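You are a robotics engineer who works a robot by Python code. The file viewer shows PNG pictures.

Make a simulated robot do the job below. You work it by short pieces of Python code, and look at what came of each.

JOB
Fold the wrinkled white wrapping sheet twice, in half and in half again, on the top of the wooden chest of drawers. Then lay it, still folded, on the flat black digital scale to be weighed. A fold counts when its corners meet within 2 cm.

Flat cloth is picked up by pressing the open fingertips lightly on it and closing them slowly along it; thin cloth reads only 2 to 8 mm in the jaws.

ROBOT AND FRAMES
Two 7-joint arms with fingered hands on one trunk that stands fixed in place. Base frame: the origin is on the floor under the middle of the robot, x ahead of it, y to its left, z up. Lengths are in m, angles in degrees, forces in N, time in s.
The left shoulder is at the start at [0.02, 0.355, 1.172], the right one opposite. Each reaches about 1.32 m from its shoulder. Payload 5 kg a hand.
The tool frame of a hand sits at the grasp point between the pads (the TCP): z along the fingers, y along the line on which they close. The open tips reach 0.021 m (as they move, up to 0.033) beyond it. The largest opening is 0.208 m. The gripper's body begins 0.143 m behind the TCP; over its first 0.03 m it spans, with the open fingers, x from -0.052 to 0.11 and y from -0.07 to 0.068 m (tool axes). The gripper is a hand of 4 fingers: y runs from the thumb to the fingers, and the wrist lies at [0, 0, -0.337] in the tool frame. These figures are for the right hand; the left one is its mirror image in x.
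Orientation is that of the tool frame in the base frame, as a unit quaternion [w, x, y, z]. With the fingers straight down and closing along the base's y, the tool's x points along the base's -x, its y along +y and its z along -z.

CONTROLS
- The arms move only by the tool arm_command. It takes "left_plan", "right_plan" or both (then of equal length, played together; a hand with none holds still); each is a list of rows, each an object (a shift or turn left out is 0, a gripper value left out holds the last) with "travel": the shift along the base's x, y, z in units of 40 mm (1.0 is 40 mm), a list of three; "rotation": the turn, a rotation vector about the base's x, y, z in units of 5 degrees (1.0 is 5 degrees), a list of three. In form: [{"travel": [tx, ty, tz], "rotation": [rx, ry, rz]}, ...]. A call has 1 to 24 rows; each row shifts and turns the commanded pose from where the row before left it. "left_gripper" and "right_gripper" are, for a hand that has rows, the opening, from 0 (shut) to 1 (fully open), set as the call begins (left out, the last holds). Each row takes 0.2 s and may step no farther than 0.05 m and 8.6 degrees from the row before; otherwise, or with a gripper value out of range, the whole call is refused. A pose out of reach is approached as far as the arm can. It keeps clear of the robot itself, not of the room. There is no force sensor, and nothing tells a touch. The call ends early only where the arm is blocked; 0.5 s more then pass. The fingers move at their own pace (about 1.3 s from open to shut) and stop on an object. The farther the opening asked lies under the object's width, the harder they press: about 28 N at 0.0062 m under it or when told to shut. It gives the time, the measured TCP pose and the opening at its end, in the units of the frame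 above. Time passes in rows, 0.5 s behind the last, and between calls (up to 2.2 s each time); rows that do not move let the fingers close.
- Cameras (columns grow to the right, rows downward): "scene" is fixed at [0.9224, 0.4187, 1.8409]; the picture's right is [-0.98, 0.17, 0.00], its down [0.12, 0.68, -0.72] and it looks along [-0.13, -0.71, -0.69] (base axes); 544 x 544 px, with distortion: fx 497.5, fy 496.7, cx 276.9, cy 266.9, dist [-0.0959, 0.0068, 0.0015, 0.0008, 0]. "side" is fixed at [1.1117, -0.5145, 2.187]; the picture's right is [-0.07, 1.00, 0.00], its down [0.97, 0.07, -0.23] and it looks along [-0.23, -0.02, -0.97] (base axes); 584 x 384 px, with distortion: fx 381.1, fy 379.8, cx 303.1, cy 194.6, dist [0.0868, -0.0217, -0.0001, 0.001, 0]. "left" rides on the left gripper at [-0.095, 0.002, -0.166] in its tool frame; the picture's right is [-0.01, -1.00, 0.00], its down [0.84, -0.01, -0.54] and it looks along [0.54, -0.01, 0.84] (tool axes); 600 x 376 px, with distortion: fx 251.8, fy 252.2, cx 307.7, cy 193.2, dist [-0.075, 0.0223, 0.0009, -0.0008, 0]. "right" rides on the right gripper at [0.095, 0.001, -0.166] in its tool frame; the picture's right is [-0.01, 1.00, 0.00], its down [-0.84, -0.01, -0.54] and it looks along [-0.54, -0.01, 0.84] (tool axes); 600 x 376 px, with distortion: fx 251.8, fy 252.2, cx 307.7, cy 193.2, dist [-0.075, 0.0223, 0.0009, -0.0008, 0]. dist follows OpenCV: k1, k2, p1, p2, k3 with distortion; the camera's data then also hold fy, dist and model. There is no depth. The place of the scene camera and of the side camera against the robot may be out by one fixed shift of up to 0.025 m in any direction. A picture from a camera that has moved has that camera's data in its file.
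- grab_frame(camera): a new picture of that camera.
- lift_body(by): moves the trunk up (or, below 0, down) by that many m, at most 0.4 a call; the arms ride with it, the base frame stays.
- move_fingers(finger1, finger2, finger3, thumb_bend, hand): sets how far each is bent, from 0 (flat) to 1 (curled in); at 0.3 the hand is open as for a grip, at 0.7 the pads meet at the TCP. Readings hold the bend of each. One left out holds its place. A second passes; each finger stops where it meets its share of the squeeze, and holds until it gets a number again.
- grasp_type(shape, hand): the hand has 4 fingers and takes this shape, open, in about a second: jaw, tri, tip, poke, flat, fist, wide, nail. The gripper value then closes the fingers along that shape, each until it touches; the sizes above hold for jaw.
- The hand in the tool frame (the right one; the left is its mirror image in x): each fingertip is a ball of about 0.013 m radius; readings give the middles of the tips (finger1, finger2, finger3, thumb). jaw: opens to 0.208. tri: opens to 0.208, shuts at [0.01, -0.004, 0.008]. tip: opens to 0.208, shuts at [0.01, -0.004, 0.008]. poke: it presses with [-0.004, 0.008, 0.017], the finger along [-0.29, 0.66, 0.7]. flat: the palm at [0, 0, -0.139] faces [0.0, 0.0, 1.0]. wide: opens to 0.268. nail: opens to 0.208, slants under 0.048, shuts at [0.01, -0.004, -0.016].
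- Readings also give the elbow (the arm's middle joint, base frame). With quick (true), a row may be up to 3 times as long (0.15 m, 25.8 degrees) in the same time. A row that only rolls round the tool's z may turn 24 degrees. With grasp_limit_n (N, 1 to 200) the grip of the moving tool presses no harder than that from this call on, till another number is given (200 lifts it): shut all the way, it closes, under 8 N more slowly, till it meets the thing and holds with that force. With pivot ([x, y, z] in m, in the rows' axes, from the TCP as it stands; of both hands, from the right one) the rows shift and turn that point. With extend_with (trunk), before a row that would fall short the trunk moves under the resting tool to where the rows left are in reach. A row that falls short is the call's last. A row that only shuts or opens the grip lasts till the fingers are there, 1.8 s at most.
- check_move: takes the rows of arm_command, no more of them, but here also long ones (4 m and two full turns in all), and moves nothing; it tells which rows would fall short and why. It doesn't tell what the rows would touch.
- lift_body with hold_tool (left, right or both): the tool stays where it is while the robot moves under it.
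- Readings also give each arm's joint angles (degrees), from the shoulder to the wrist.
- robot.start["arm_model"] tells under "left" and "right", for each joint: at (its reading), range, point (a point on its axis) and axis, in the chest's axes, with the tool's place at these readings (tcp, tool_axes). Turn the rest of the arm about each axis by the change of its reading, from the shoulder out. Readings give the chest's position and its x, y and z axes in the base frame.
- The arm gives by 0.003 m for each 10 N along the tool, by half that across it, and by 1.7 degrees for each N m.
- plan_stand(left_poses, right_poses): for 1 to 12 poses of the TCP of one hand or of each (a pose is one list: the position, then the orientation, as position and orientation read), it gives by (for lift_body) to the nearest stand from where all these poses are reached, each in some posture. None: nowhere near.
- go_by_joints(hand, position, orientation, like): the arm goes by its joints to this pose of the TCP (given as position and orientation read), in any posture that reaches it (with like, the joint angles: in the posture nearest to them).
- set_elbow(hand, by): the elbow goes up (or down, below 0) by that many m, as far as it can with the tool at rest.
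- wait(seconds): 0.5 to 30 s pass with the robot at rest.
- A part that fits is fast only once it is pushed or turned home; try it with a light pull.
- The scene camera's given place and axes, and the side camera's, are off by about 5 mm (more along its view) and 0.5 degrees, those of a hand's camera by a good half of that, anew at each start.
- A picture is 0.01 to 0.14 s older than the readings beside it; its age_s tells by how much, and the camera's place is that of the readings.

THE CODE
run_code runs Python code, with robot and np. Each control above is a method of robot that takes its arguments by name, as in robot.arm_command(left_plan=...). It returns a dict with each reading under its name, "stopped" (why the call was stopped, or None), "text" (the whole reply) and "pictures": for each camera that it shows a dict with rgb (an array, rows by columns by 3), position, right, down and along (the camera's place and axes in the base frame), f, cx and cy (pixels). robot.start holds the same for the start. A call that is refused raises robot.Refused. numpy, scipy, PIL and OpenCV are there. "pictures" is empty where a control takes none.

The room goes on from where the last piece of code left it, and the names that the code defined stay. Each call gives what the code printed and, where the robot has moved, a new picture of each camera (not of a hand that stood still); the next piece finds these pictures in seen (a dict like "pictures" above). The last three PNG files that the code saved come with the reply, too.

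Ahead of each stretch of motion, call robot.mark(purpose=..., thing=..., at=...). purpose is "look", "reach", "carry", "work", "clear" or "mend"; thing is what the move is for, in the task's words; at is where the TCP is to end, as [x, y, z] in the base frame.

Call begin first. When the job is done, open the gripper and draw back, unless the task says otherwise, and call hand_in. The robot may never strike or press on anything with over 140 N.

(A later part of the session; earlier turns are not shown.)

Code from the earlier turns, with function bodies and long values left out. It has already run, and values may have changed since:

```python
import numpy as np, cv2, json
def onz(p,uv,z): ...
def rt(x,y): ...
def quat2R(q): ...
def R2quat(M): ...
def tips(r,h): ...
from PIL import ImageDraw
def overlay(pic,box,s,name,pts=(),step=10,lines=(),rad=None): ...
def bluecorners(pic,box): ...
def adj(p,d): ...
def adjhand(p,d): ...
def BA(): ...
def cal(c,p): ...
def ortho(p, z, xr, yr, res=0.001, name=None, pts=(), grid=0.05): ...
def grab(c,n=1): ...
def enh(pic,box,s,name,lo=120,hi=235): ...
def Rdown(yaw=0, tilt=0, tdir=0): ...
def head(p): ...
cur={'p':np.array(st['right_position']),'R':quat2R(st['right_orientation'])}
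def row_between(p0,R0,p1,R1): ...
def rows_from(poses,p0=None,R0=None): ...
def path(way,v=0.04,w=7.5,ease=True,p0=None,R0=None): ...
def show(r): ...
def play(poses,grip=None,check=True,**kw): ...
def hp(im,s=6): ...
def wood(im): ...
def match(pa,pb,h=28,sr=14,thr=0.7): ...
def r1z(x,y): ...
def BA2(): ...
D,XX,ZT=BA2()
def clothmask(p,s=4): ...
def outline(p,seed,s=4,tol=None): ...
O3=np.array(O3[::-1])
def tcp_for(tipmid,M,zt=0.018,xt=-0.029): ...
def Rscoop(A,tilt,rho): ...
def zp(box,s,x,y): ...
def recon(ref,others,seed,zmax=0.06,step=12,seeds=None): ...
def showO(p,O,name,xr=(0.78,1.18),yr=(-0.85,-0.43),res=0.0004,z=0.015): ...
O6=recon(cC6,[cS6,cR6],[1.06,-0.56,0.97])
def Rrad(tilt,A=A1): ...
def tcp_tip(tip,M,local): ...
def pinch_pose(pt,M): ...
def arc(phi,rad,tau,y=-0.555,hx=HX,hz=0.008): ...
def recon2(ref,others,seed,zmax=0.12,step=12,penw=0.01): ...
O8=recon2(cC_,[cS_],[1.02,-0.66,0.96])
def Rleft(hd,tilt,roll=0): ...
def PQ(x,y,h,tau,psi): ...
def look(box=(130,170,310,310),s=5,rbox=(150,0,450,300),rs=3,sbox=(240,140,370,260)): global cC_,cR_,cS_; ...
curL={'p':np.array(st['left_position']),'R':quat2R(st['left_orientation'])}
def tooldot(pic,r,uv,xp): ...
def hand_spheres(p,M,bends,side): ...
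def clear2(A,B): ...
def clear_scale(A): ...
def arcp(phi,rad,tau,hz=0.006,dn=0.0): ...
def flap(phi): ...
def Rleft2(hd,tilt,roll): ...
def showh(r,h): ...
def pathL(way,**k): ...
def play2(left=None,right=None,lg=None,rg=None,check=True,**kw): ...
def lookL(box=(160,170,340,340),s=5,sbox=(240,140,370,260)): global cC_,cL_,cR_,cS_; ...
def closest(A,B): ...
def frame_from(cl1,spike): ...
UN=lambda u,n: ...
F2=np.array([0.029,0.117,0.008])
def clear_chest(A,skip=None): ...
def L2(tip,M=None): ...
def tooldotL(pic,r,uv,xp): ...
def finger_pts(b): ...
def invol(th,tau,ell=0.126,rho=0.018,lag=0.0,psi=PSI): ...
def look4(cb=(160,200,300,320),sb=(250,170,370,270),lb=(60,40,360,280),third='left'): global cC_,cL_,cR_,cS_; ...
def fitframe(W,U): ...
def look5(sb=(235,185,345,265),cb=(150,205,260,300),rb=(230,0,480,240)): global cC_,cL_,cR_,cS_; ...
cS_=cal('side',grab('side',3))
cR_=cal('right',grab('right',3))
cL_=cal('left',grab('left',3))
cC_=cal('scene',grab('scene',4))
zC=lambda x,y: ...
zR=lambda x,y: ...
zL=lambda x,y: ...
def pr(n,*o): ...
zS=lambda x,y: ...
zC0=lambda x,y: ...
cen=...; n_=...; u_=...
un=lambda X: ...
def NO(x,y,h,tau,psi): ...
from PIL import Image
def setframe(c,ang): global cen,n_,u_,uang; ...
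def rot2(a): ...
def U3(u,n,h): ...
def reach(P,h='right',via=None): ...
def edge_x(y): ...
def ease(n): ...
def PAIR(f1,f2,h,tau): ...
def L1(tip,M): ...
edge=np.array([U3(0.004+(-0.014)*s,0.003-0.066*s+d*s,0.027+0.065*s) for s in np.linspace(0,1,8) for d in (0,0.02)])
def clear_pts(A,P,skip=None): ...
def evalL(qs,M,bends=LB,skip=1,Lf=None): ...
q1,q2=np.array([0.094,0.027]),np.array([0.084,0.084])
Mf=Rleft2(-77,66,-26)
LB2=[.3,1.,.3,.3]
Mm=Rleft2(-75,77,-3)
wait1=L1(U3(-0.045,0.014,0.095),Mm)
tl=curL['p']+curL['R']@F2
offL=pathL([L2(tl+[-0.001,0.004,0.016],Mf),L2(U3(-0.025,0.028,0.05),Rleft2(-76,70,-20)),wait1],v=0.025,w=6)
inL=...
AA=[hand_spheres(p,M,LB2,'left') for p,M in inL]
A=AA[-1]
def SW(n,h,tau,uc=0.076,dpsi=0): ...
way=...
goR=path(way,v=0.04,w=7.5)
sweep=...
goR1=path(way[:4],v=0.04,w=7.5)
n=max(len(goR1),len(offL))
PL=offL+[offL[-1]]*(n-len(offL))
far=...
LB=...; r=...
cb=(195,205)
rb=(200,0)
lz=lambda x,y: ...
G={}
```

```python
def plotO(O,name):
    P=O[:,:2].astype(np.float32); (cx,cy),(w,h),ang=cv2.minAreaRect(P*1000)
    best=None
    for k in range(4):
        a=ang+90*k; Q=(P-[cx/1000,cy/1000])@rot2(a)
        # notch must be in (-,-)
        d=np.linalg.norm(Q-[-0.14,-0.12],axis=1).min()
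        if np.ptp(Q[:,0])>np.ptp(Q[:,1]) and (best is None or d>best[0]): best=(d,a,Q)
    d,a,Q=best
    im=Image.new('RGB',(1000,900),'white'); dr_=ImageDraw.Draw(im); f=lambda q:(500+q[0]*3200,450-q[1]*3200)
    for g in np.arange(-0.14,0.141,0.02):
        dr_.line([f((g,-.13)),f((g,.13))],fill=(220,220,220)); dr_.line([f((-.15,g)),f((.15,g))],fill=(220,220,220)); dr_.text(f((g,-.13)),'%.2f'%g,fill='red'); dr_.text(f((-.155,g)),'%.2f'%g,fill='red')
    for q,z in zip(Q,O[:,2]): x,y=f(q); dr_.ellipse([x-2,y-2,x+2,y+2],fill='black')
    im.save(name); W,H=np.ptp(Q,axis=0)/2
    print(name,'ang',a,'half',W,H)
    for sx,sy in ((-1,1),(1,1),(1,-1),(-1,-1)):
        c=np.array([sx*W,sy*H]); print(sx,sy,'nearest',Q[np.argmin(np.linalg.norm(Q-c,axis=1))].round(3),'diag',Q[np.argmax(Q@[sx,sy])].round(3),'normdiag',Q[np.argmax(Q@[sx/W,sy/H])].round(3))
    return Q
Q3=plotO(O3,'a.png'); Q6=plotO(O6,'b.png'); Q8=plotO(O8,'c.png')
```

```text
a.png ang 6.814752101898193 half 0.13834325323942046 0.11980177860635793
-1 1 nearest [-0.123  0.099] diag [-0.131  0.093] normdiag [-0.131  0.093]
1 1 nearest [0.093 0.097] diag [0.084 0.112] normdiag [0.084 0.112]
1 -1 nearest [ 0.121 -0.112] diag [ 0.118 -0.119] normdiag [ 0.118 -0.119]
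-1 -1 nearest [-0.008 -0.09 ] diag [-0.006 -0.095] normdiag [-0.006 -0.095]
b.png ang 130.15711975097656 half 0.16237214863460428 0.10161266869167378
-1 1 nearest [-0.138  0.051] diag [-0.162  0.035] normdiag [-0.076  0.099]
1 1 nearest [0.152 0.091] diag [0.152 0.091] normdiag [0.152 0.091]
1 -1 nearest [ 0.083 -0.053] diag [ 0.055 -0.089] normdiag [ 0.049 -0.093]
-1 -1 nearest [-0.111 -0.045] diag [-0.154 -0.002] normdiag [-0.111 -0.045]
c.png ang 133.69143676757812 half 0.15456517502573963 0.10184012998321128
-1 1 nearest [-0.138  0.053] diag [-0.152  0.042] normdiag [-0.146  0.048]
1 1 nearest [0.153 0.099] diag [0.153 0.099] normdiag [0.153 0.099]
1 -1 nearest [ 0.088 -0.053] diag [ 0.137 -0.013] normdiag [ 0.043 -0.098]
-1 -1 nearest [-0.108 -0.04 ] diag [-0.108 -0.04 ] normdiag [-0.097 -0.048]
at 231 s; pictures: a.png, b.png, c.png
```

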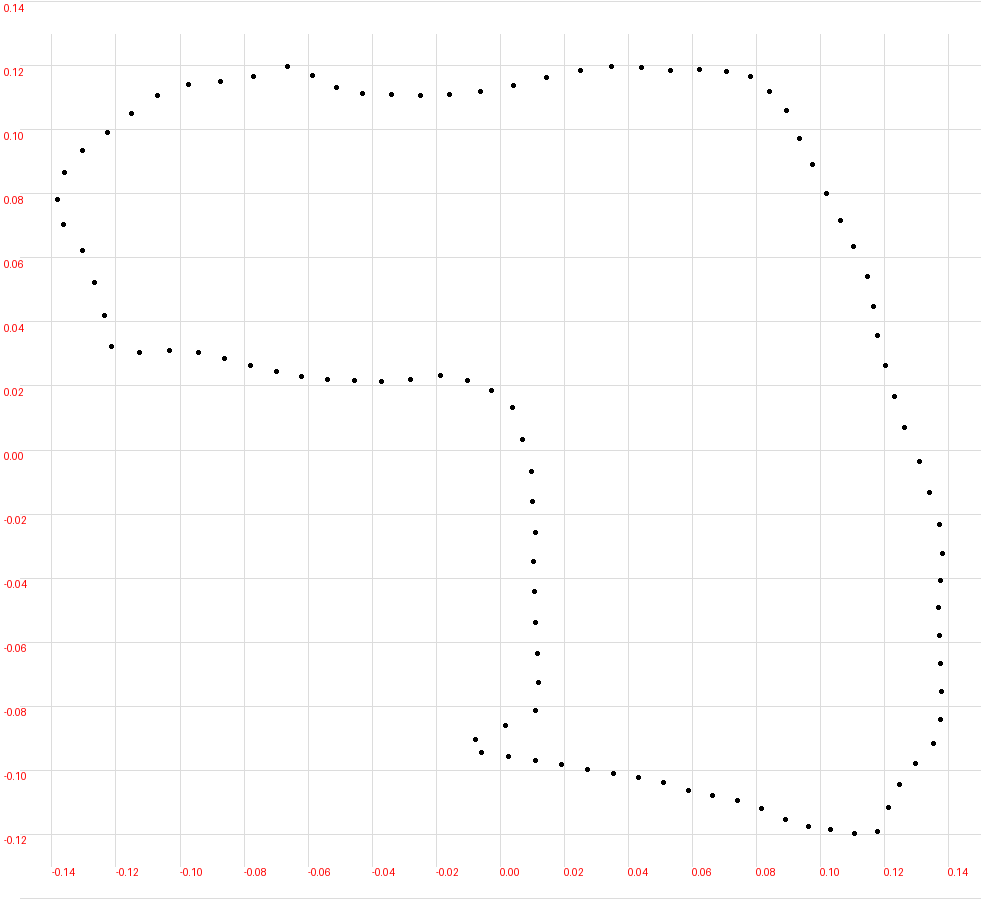

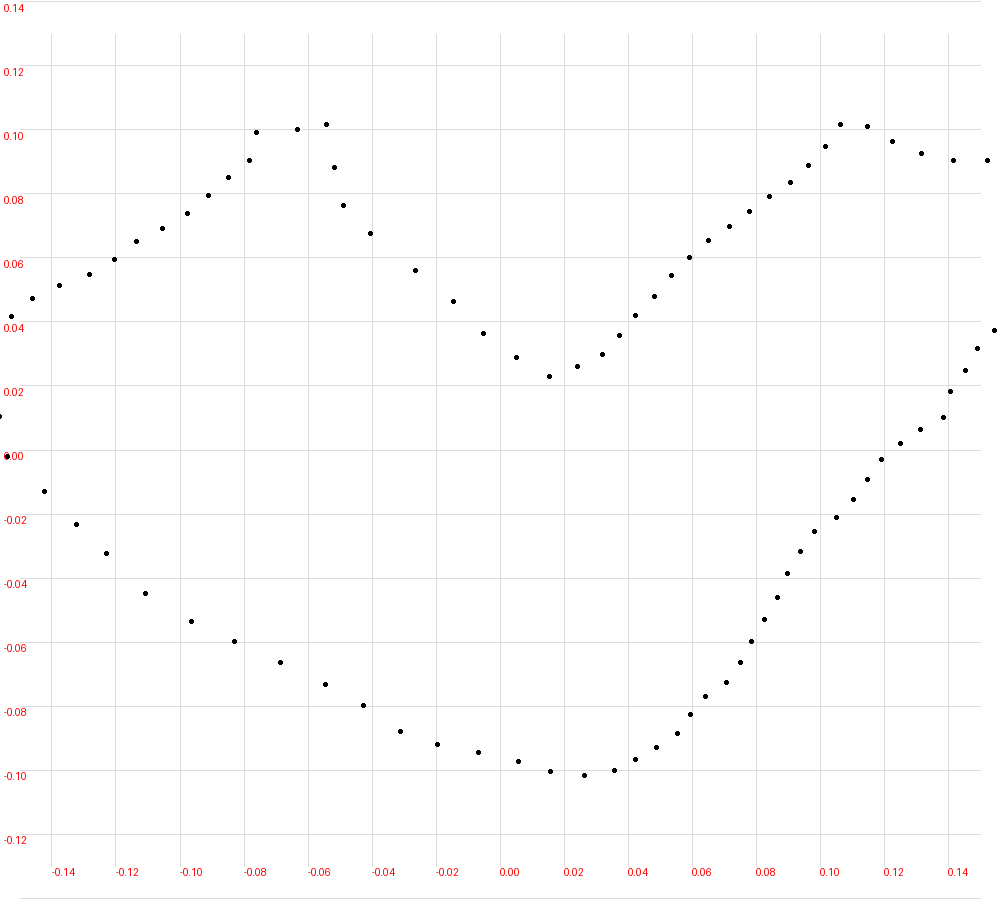

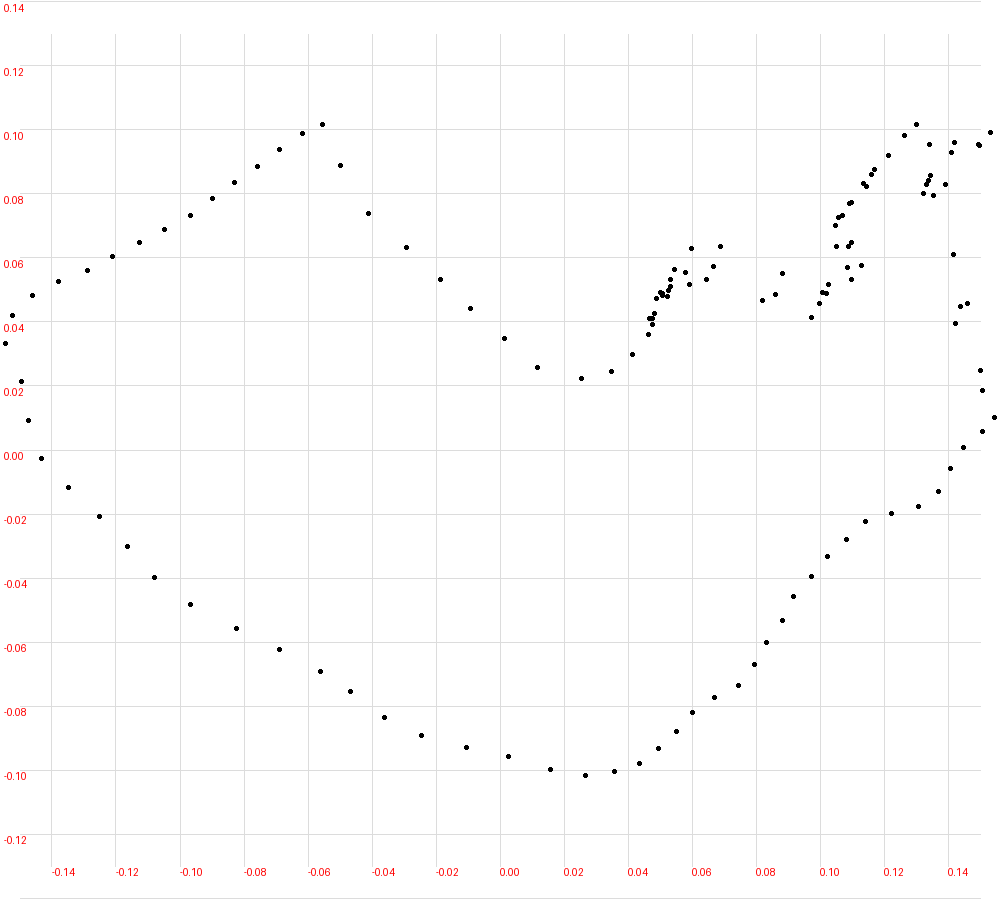

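```python
setframe(cen-0.011*u_,uang)
for k,v in G.items(): print(k,un(v),round((v[2]-ZT)*1000))
t=robot.check_move(left_plan=[{'travel':[0,0,0]}])['text']; print(t)
g=robot.grab_frame(camera='left'); print({k:v for k,v in g.items() if k not in ('pictures',)})
```

```text
cl1 (0.119, -0.105) 50
spike (-0.004, -0.059) 89
A (0.136, -0.079) 28
cl2 (0.094, 0.024) 1
cl3 (0.119, 0.074) 0
K1a (0.114, 0.089) 3
creaseL (0.003, 0.112) 22
tail (0.005, 0.007) 24
B (0.135, -0.028) 8
C (0.113, 0.049) 3
elbow (0.069, 0.118) 4
every row is in reach
left fingertips at the last pose, as now bent (base frame): [[0.655, -0.429, 1.063], [0.744, -0.447, 0.99], [0.562, -0.488, 1.002], [0.559, -0.5, 1.059]]
{'stopped': None, 'text': 'taken', 'taken': ''}
at 231 s; pictures: scene, side
```

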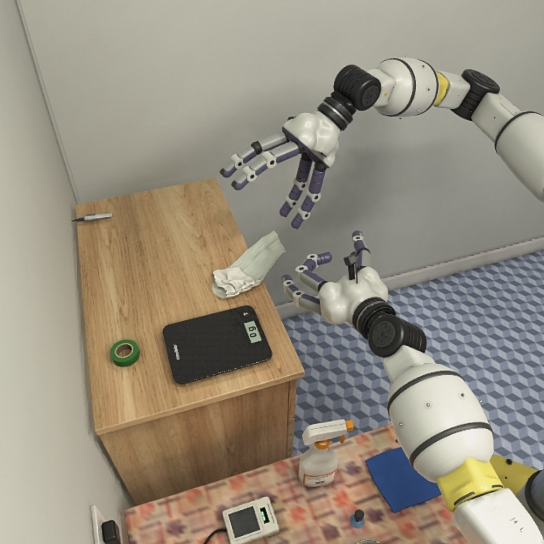

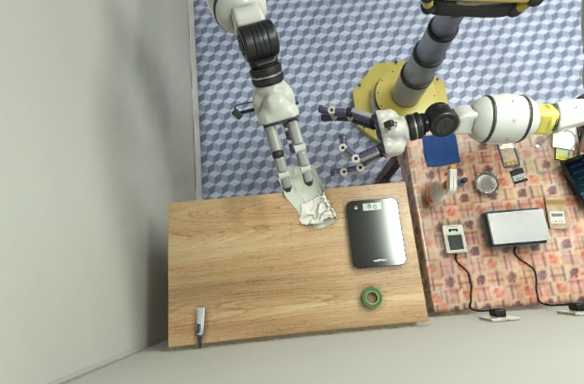

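```python
ps=path([SW(-0.138,0.06,51,0.082),SW(-0.132,0.03,53,0.082)],v=0.015,w=4)
print(len(ps),[round(clear2(hand_spheres(*a,[.3]*4,'right'),hand_spheres(curL['p'],curL['R'],[.6,.6,.3,.3],'left')),3) for a in ps])
robot.mark(purpose='reach',thing='white wrapping sheet (free half, for the second fold)',at=list(map(float,ps[-1][0])))
r=play2(right=ps)
print(r.get('left_bend'),r.get('left_fingertips'))
```

```text
6 [np.float64(0.1), np.float64(0.1), np.float64(0.099), np.float64(0.098), np.float64(0.097), np.float64(0.098)]
right t 233.3 stopped None p [0.7668, -0.5765, 1.0786] err mm [ 0.8 -1.  -0.9] rot err [0.  0.1 0.1] gap 0.2078
  joints [-49.6, 94.7, 60.2, 111.8, -84.9, 45.6, 2.2] elbow [0.0873, -0.8618, 1.208] bend [0.3, 0.3, 0.3, 0.3]
  tips [[0.7201, -0.6292, 0.9803], [0.6956, -0.5766, 0.9802], [0.8258, -0.5182, 1.1664], [0.8497, -0.5721, 1.1673]]
[0.57, 0.78, 0.3, 0.3] [[-0.0293, 0.0492, -0.0012], [0.0296, -0.0139, -0.0038], [0.0291, -0.1173, 0.0083], [-0.0294, -0.1262, 0.0056]]
at 233 s; pictures: scene, right, left, side
```

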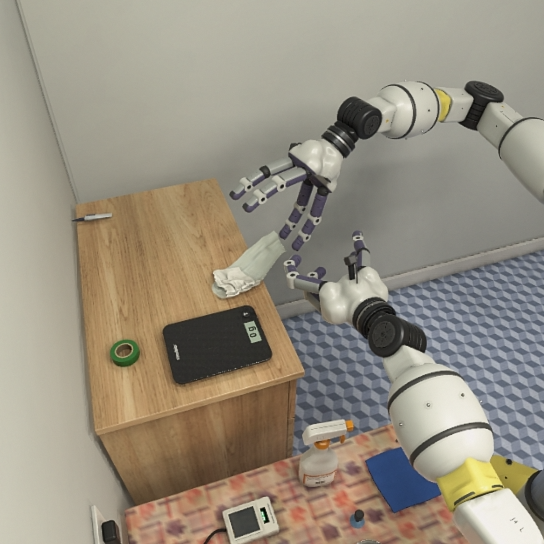

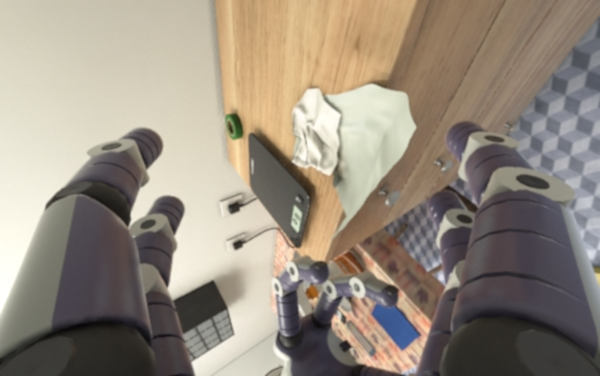

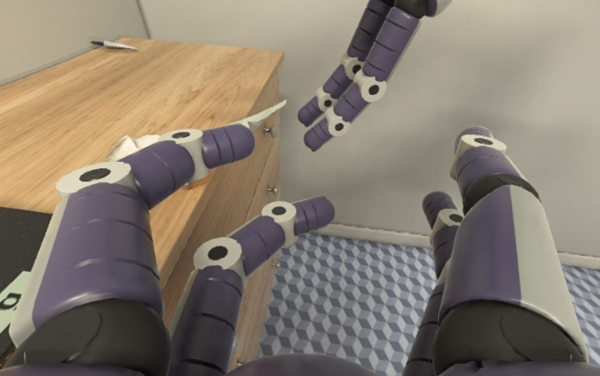

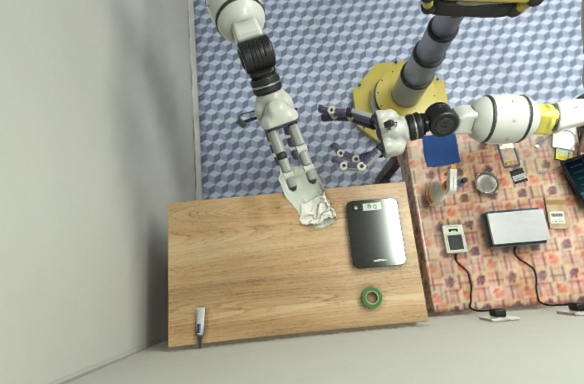

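```python
r=robot.wait(seconds=1.6); print(r['left_bend'],r['left_fingertips'])
Mm=Rleft2(-74,77,-3)
inL=pathL([L1(U3(0.005,0.019,0.062),Mm),L1(U3(0.075,0.02,0.046),Mm),L1(U3(0.088,0.02,0.03),Mm)],v=0.022)
inL+=[L1(U3(0.09,0.02,h),Mm) for h in (0.02,0.0125)]
AA=[hand_spheres(p,M,LB2,'left') for p,M in inL]; RS=hand_spheres(cur['p'],cur['R'],[.3]*4,'right')
print(len(inL),'scale',round(min(map(clear_scale,AA)),3),'spike',round(min(clear_pts(A,edge,0) for A in AA),3),'chest',round(min(clear_chest(A,0) for A in AA),3),'R',round(min(clear2(A,RS) for A in AA),3))
if abs(r['left_bend'][0]-0.3)<0.03 and r['left_bend'][1]>0.95:
    robot.mark(purpose='work',thing='white wrapping sheet (hold it down along the second fold line)',at=list(map(float,inL[-1][0])))
    r=play2(left=inL)
    if r:
        t=tips(r,'left')[0]; print(un(t),t[2]-ZT)
        look5(sb=(265,150,345,240),cb=(195,205,305,305),rb=(260,40,500,260))
        Image.fromarray(np.asarray(cL_['rgb']).astype(np.uint8)).resize((1200,752),Image.BICUBIC).save('c.png')
```

```text
[0.44, 0.87, 0.3, 0.3] [[-0.0292, 0.0809, 0.0085], [0.0287, -0.0324, -0.0275], [0.0291, -0.1173, 0.0083], [-0.0294, -0.1262, 0.0056]]
10 scale 0.054 spike 0.041 chest 0.024 R 0.015
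at 235 s; pictures: scene, left, side
```

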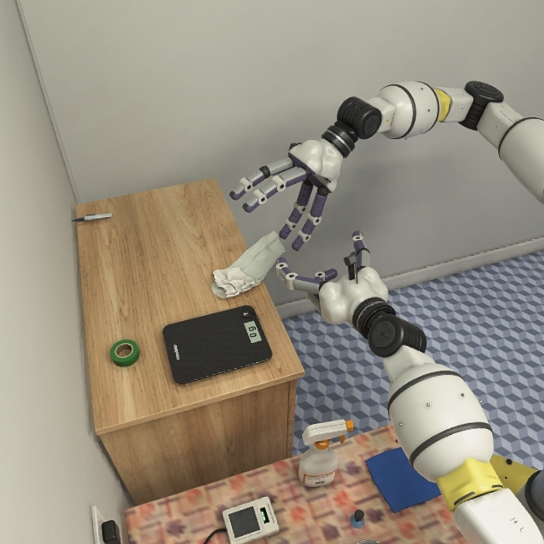

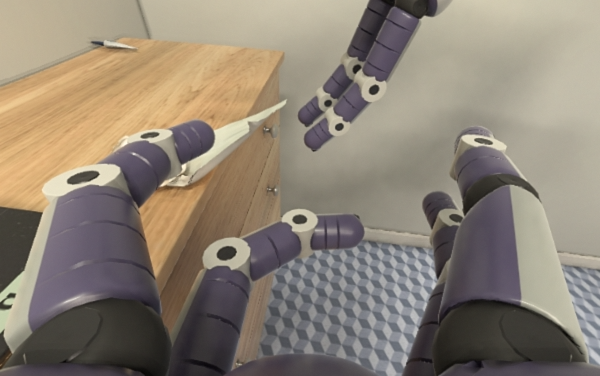

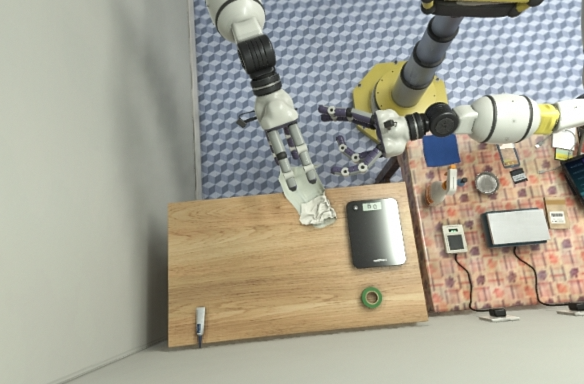

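```python
r=robot.move_fingers(finger1=0.3,finger2=1.0,hand='left'); print(r['time'],r['left_bend'],r['left_fingertips'])
```

```text
236.2 [0.35, 0.93, 0.3, 0.3] [[-0.0292, 0.1028, 0.0111], [0.0285, -0.035, -0.0455], [0.0291, -0.1173, 0.0083], [-0.0288, -0.1257, 0.007]]
at 236 s; pictures: scene, left, side
```

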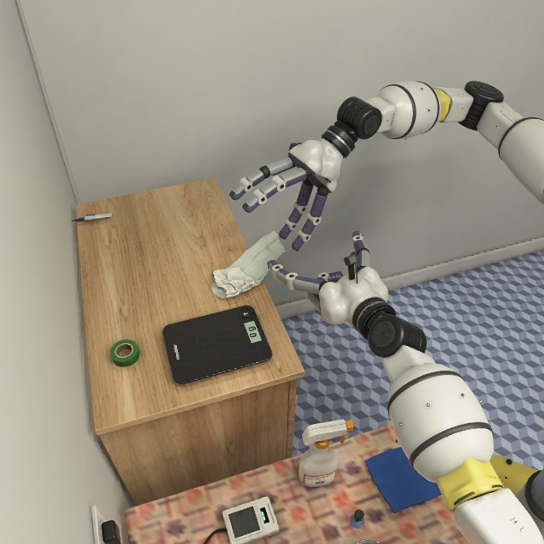

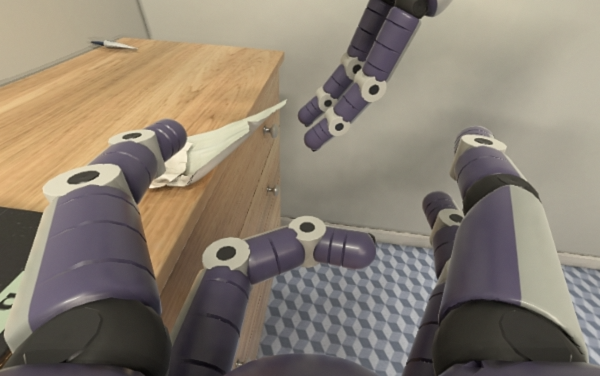

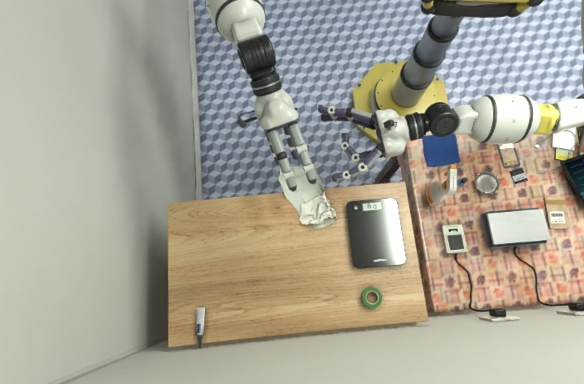

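```python
robot.mark(purpose='work',thing='white wrapping sheet (hold it down along the second fold line)',at=list(map(float,inL[-1][0])))
r=play2(left=inL)
if r:
    t=tips(r,'left')[0]; print(un(t),t[2]-ZT)
    look5(sb=(265,150,345,240),cb=(195,205,305,305),rb=(260,40,500,260))
    Image.fromarray(np.asarray(cL_['rgb']).astype(np.uint8)).resize((1200,752),Image.BICUBIC).save('c.png')
```

```text
left t 238.7 stopped None p [0.7339, -0.5676, 0.9437] err mm [ 1.8 -1.1  0.4] rot err [-0.  -0.2 -0. ] gap 0.2268
  joints [81.9, -14.8, -98.8, 60.8, -130.6, 4.1, -49.7] elbow [0.4986, 0.1891, 1.1005] bend [0.3, 1.0, 0.3, 0.3]
  tips [[0.8512, -0.5479, 0.9636], [0.6779, -0.5051, 0.9322], [0.6207, -0.6031, 0.9192], [0.6188, -0.6155, 0.9765]]
(0.092, 0.021) 0.012369849469090366
at 239 s; pictures: scene, left, side, a.png, b.png, c.png
```

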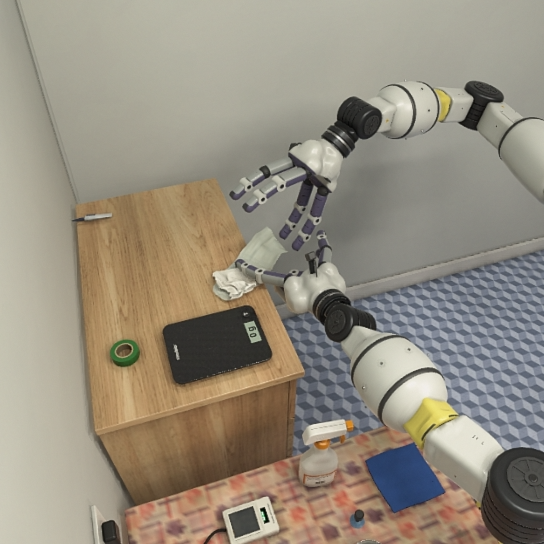

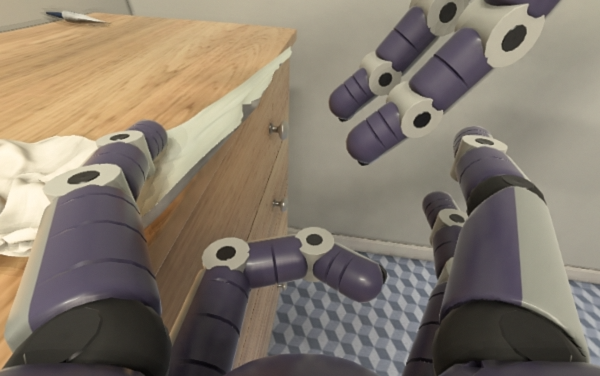

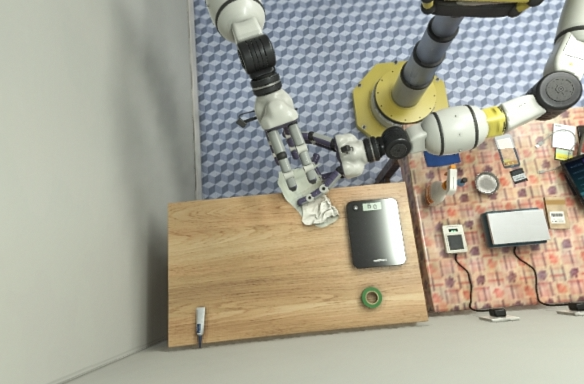

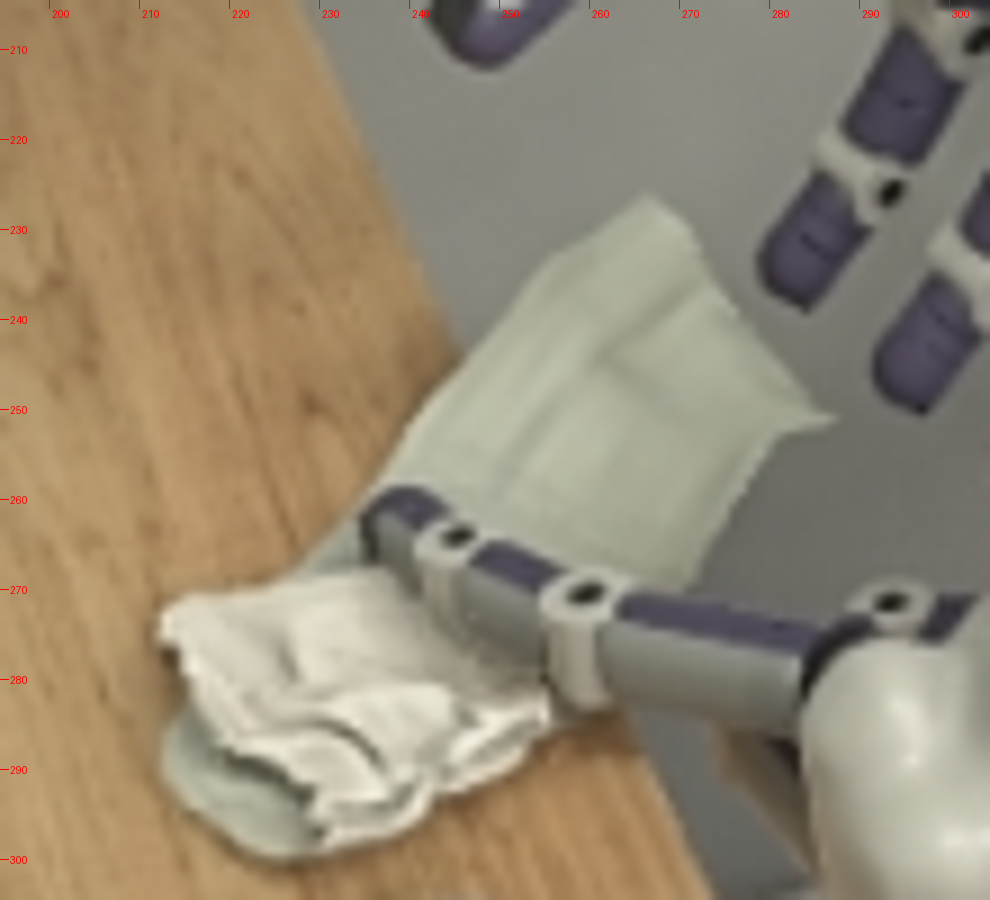

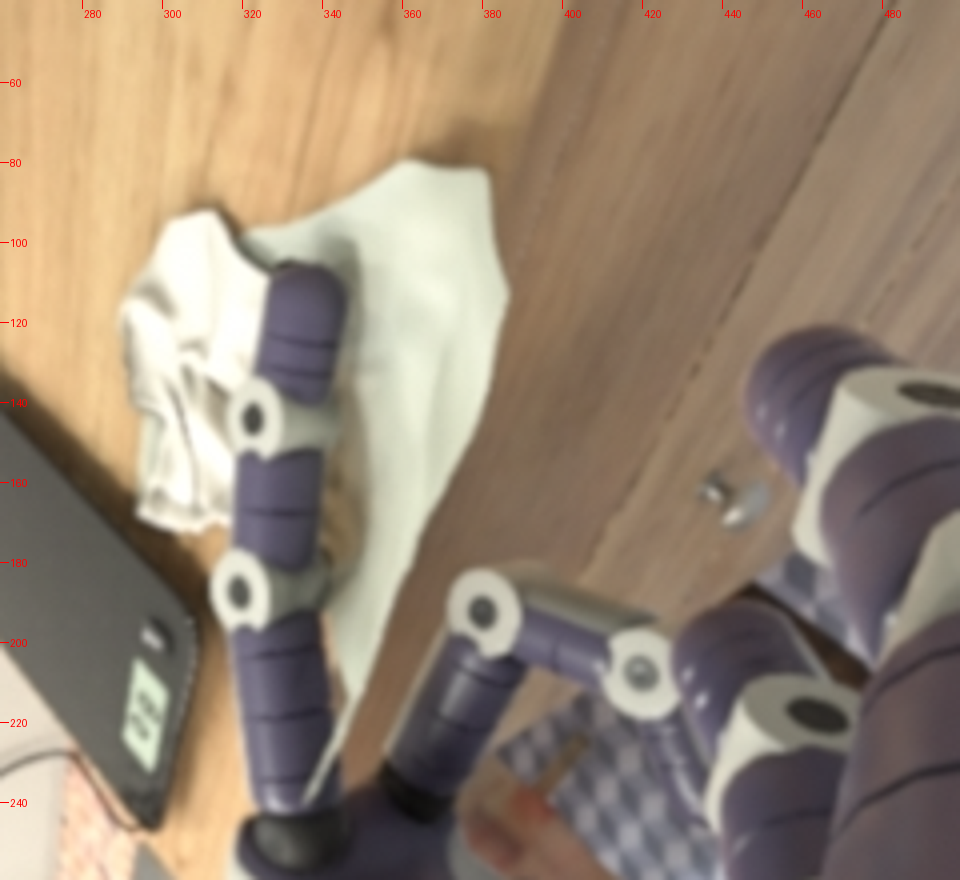

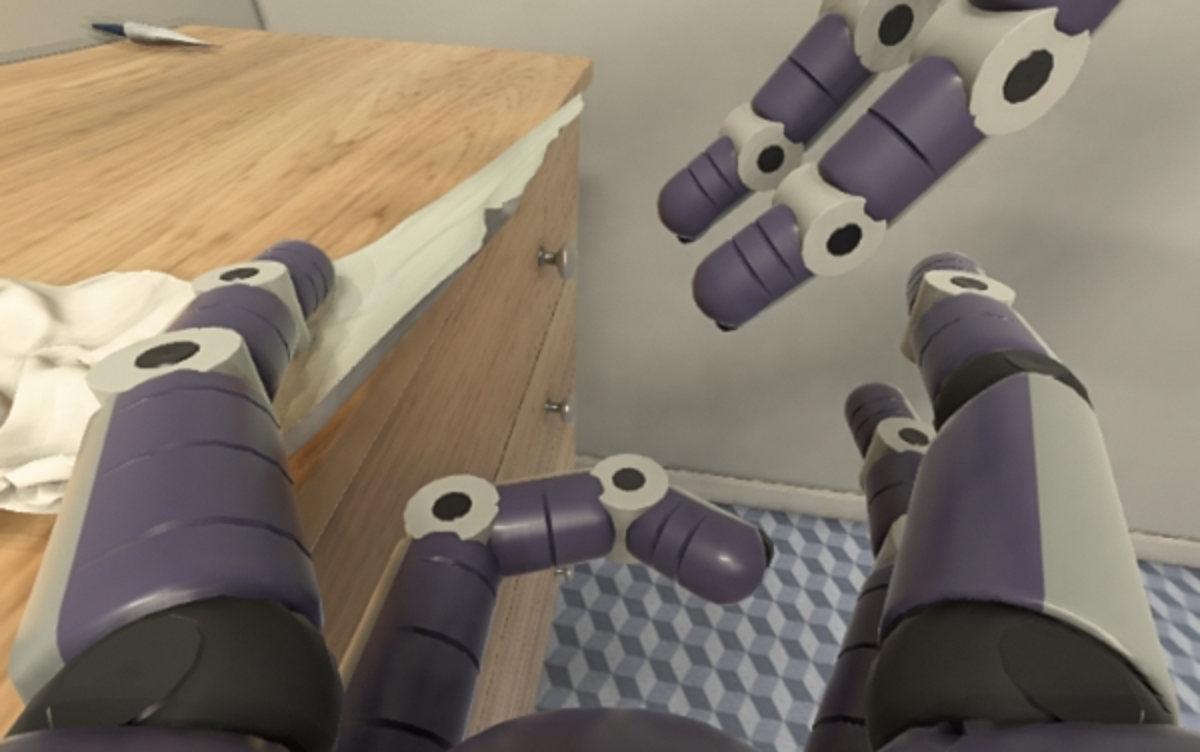

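```python
rb=(260,40)
G={}
G['cl1']=pr('cl1',(cC_,zp(cb,9,650,192)),(cR_,zp(rb,4,509,295)),(cL_,lz(582,97)))
G['spike']=pr('spike',(cC_,zp(cb,9,838,419)),(cR_,zp(rb,4,305,800)))
G['A']=pr('A',(cC_,zp(cb,9,548,260)),(cR_,zp(rb,4,487,171)))
G['B']=pr('B',(cC_,zp(cb,9,425,402)),(cR_,zp(rb,4,408,160)))
G['cl3']=pr('cl3',(cC_,zp(cb,9,190,595)),(cR_,zp(rb,4,212,209)))
G['K1a']=pr('K1a',(cC_,zp(cb,9,158,625)),(cR_,zp(rb,4,172,220)))
G['creaseL']=pr('creaseL',(cC_,zp(cb,9,322,845)),(cR_,zp(rb,4,138,512)))
G['elbow']=np.ravel(onz(cC_,zp(cb,9,163,765),ZT+0.004))
for k,v in G.items(): print(k,un(v),round((v[2]-ZT)*1000))
print([(un(t),round(t[2]-ZT,4)) for t in (cur['p']+cur['R']@np.array([.029,.117,.008]),cur['p']+cur['R']@np.array([-.029,.117,.008]))])
```

```text
cl1 [ 0.766 -0.626  1.018] h 66 [[-0.2, 0.1], [0.7, 0.4], [0.0, -0.7]]
spike [ 0.735 -0.496  1.037] h 86 [[-0.5, -0.0], [0.6, 0.9]]
A [ 0.797 -0.629  0.994] h 42 [[-0.2, -0.1], [0.4, 0.5]]
B [ 0.838 -0.604  0.964] h 13 [[-0.1, -0.0], [0.1, 0.1]]
cl3 [ 0.914 -0.541  0.955] h 3 [[0.3, 0.2], [-0.5, -0.6]]
K1a [ 0.925 -0.528  0.958] h 7 [[-0.3, -0.2], [0.5, 0.5]]
creaseL [ 0.888 -0.421  0.972] h 21 [[-0.2, -0.1], [0.2, 0.2]]
cl1 (0.128, -0.089) 66
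spike (-0.003, -0.063) 86
A (0.144, -0.062) 42
B (0.138, -0.014) 13
cl3 (0.112, 0.081) 3
K1a (0.105, 0.096) 7
creaseL (-0.008, 0.107) 21
elbow (0.057, 0.121) 4
[((0.111, -0.132), np.float64(0.03)), ((0.053, -0.132), np.float64(0.03))]
at 239 s; pictures: none, as the robot has not moved
```

```python
piv=UN(0.09,0.02); setframe([0,0],uang+5); setframe(piv-0.09*u_-0.02*n_,uang)
for k,v in G.items(): print(k,un(v),round((v[2]-ZT)*1000))
def SW(n,h,tau,uc=0.076,dpsi=0): return NO(*UN(uc,n),h,tau,uang+90+dpsi)
way=[SW(-0.09,0.028,53,0.074,-3),SW(-0.056,0.031,52,0.076,-2),SW(-0.036,0.059,50),SW(-0.007,0.077,46),SW(0.024,0.08,42)]
sw1=path(way,v=0.018,w=4)
deeper=[(curL['p']-[0,0,0.002],curL['R'])]
AL=hand_spheres(*deeper[0],LB2,'left')
print(len(sw1),[round(clear2(hand_spheres(p,M,[.3]*4,'right'),AL),3) for p,M in sw1])
robot.mark(purpose='work',thing='white wrapping sheet (second fold)',at=list(map(float,sw1[-1][0])))
r=play2(left=deeper,right=sw1)
if r:
    t=tips(r,'left')[0]; print(un(t),t[2]-ZT)
    look5(sb=(265,150,345,240),cb=(195,205,305,305),rb=(340,20,600,280))
    Image.fromarray(np.asarray(cL_['rgb']).astype(np.uint8)).resize((1200,752),Image.BICUBIC).save('c.png')
```

```text
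cl1 (0.118, -0.092) 66
spike (-0.01, -0.055) 86
A (0.136, -0.066) 42
B (0.135, -0.018) 13
cl3 (0.117, 0.078) 3
K1a (0.112, 0.095) 7
creaseL (0.0, 0.115) 21
elbow (0.066, 0.123) 4
12 [np.float64(0.034), np.float64(0.042), np.float64(0.041), np.float64(0.043), np.float64(0.046), np.float64(0.045), np.float64(0.043), np.float64(0.039), np.float64(0.036), np.float64(0.032), np.float64(0.03), np.float64(0.03)]
left t 241.7 stopped None p [0.7328, -0.567, 0.9407] err mm [ 0.7 -0.5 -0.6] rot err [-0.1 -0.4  0.1] gap 0.2267
  joints [81.8, -14.6, -98.6, 61.0, -130.8, 4.3, -49.9] elbow [0.4983, 0.1903, 1.0963] bend [0.3, 1.0, 0.3, 0.3]
  tips [[0.8499, -0.547, 0.961], [0.6767, -0.5047, 0.9289], [0.6198, -0.6028, 0.9158], [0.6177, -0.6152, 0.9731]]
right t 241.7 stopped None p [0.9176, -0.4927, 1.1148] err mm [ 0.6 -0.7 -0.7] rot err [-0.3  0.2  0.4] gap 0.2078
  joints [-51.9, 124.0, 56.3, 85.7, -64.5, 49.4, -8.2] elbow [0.2781, -0.7596, 1.3465] bend [0.3, 0.3, 0.3, 0.3]
  tips [[0.8607, -0.5588, 1.0311], [0.8314, -0.5087, 1.0307], [0.9843, -0.4211, 1.1856], [1.0132, -0.4723, 1.1869]]
(0.091, 0.02) 0.009763782204326055
at 242 s; pictures: scene, right, side, a.png, b.png, c.png
```

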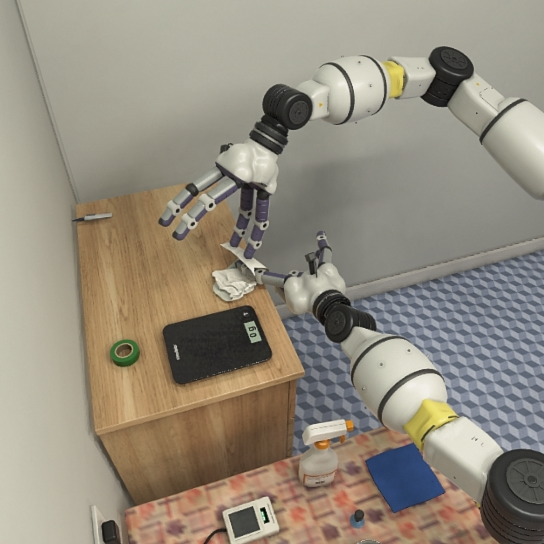

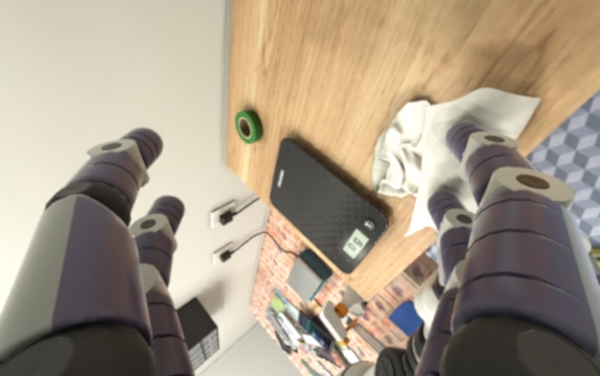

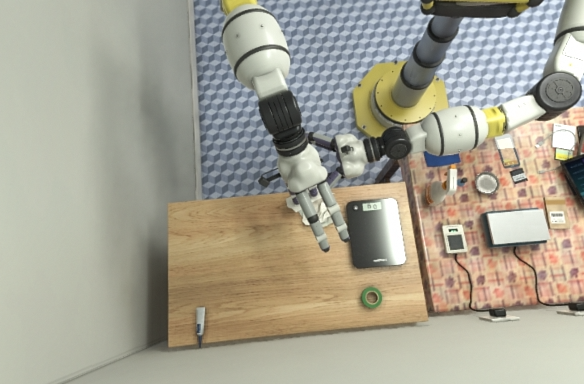

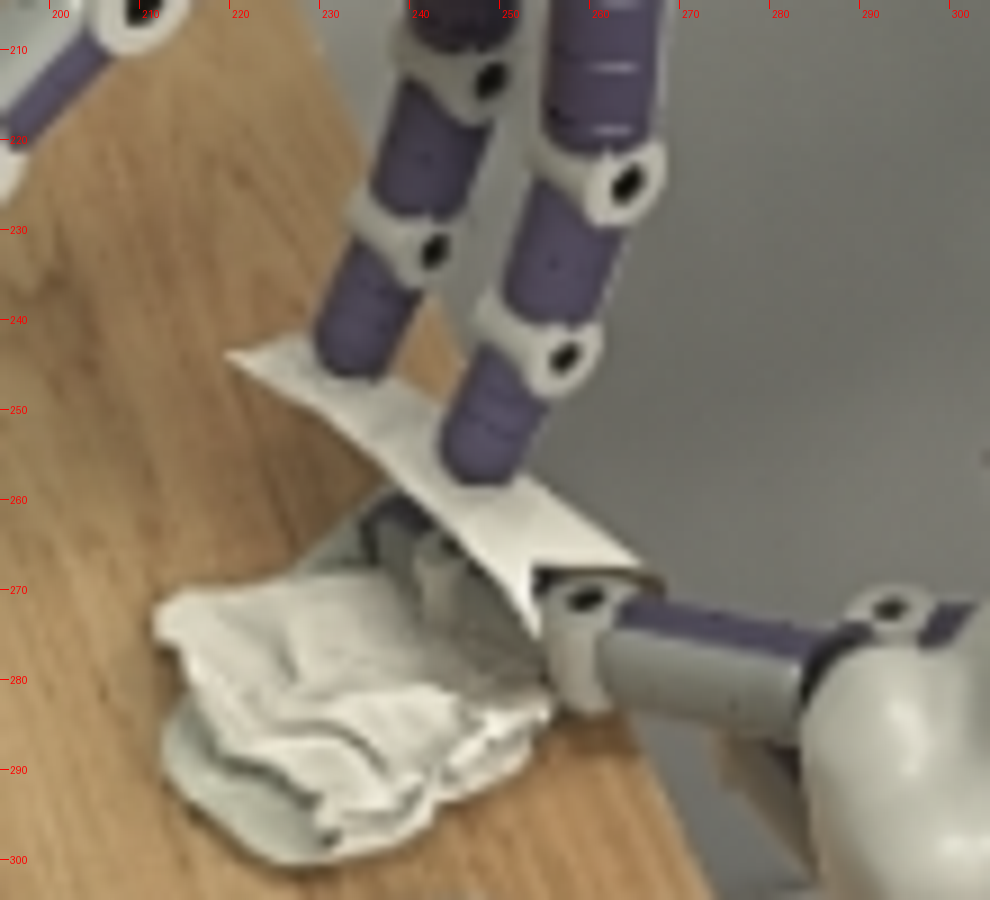

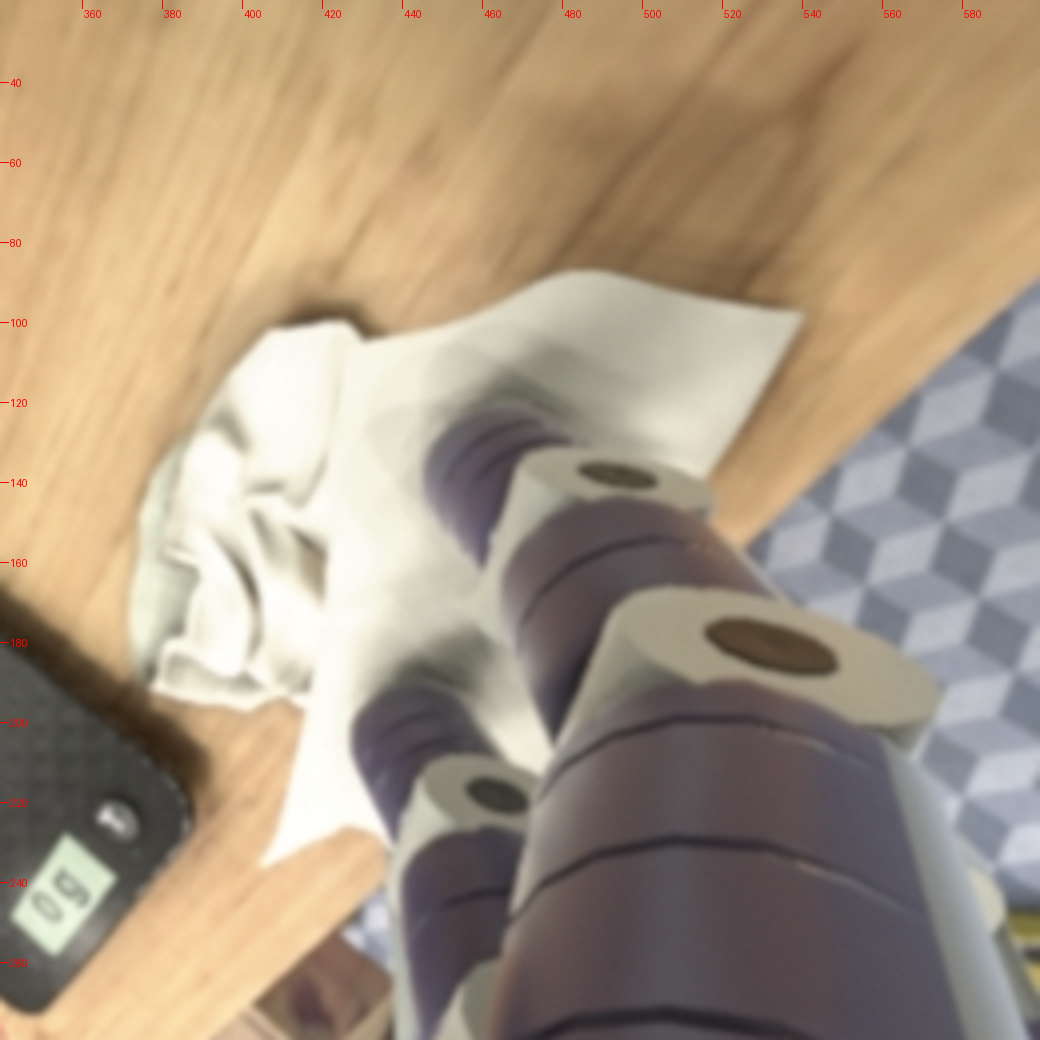

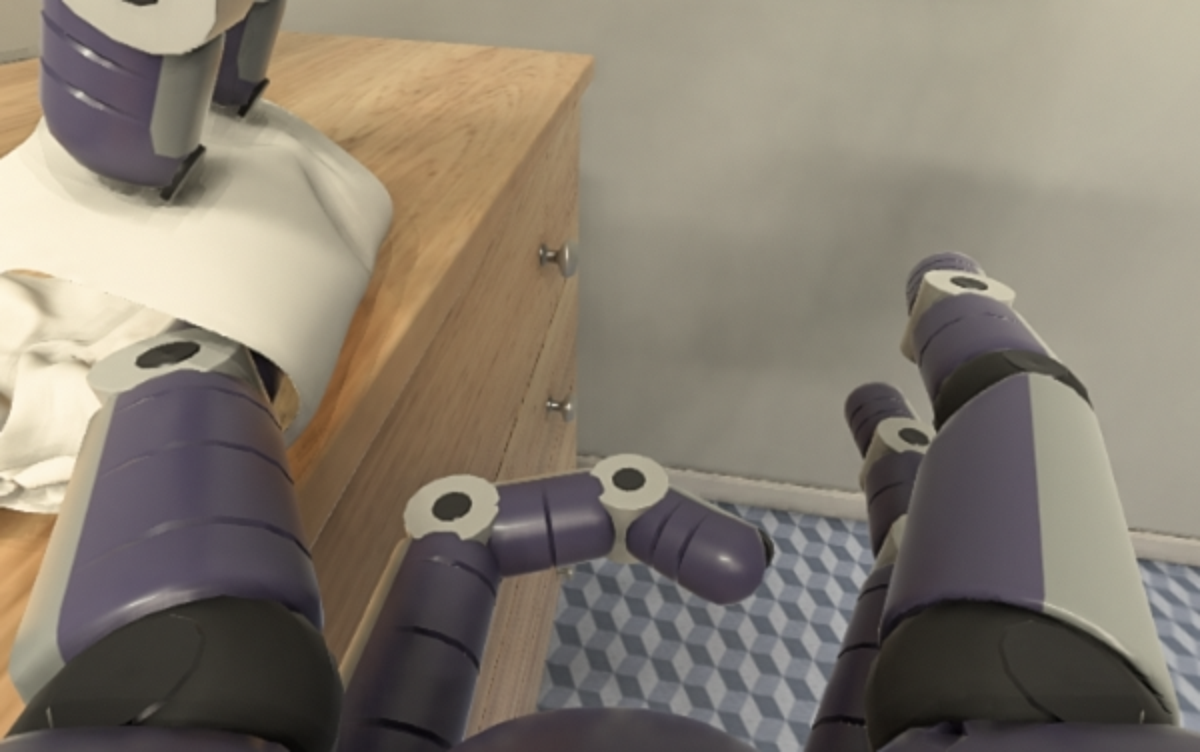

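```python
rb=(340,20)
G={}
G['cl1']=pr('cl1',(cC_,zp(cb,9,225,356)),(cR_,zp(rb,4,340,390)))
G['cl1b']=pr('cl1b',(cC_,zp(cb,9,225,356)),(cR_,zp(rb,4,358,345)))
G['spike']=pr('spike',(cC_,zp(cb,9,537,640)),(cR_,zp(rb,4,262,866)))
G['base']=pr('base',(cC_,zp(cb,9,532,567)),(cR_,zp(rb,4,355,828)))
G['kink']=pr('kink',(cR_,zp(rb,4,805,314)),(cL_,lz(393,203)))
G['A']=pr('A',(cR_,zp(rb,4,585,268)),(cL_,lz(270,100)))
G['inner loop']=pr('inner loop',(cC_,zp(cb,9,662,582)),(cL_,lz(280,365)))
for k,v in G.items(): print(k,un(v),round((v[2]-ZT)*1000))
print([(un(t),round(t[2]-ZT,4)) for t in tips(r,'right')[:2]])
im=np.asarray(cR_['rgb']).astype(float); 
c=np.clip((im[60:260,360:560]-170)*3,0,255).astype(np.uint8); Image.fromarray(c).resize((1000,1000),Image.BICUBIC).save('b.png')
overlay(cS_,(275,170,345,235),13,'c.png',[G[k] for k in G],10)
```

```text
cl1 [ 0.895 -0.555  1.033] h 81 [[1.1, 0.0], [-2.5, -2.5]]
cl1b [ 0.896 -0.561  1.027] h 76 [[0.3, 0.0], [-0.7, -0.7]]
spike [ 0.825 -0.444  1.017] h 66 [[-0.1, 0.0], [0.1, 0.1]]
base [ 0.821 -0.473  1.016] h 65 [[0.4, -0.1], [-0.8, -1.0]]
kink [ 0.842 -0.599  0.969] h 18 [[0.0, -0.0], [-0.1, -0.0]]
A [ 0.877 -0.589  1.009] h 58 [[-2.2, 0.3], [1.9, 0.1]]
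inner loop [ 0.785 -0.483  0.995] h 43 [[-0.0, 0.0], [-0.0, -0.1]]
cl1 (0.12, 0.055) 81
cl1b (0.126, 0.054) 76
spike (-0.011, 0.049) 66
base (0.012, 0.031) 65
kink (0.132, -0.012) 18
A (0.141, 0.023) 58
inner loop (0.004, -0.005) 43
[((0.106, 0.024), np.float64(0.0799)), ((0.048, 0.023), np.float64(0.0795))]
at 242 s; pictures: b.png, c.png
```

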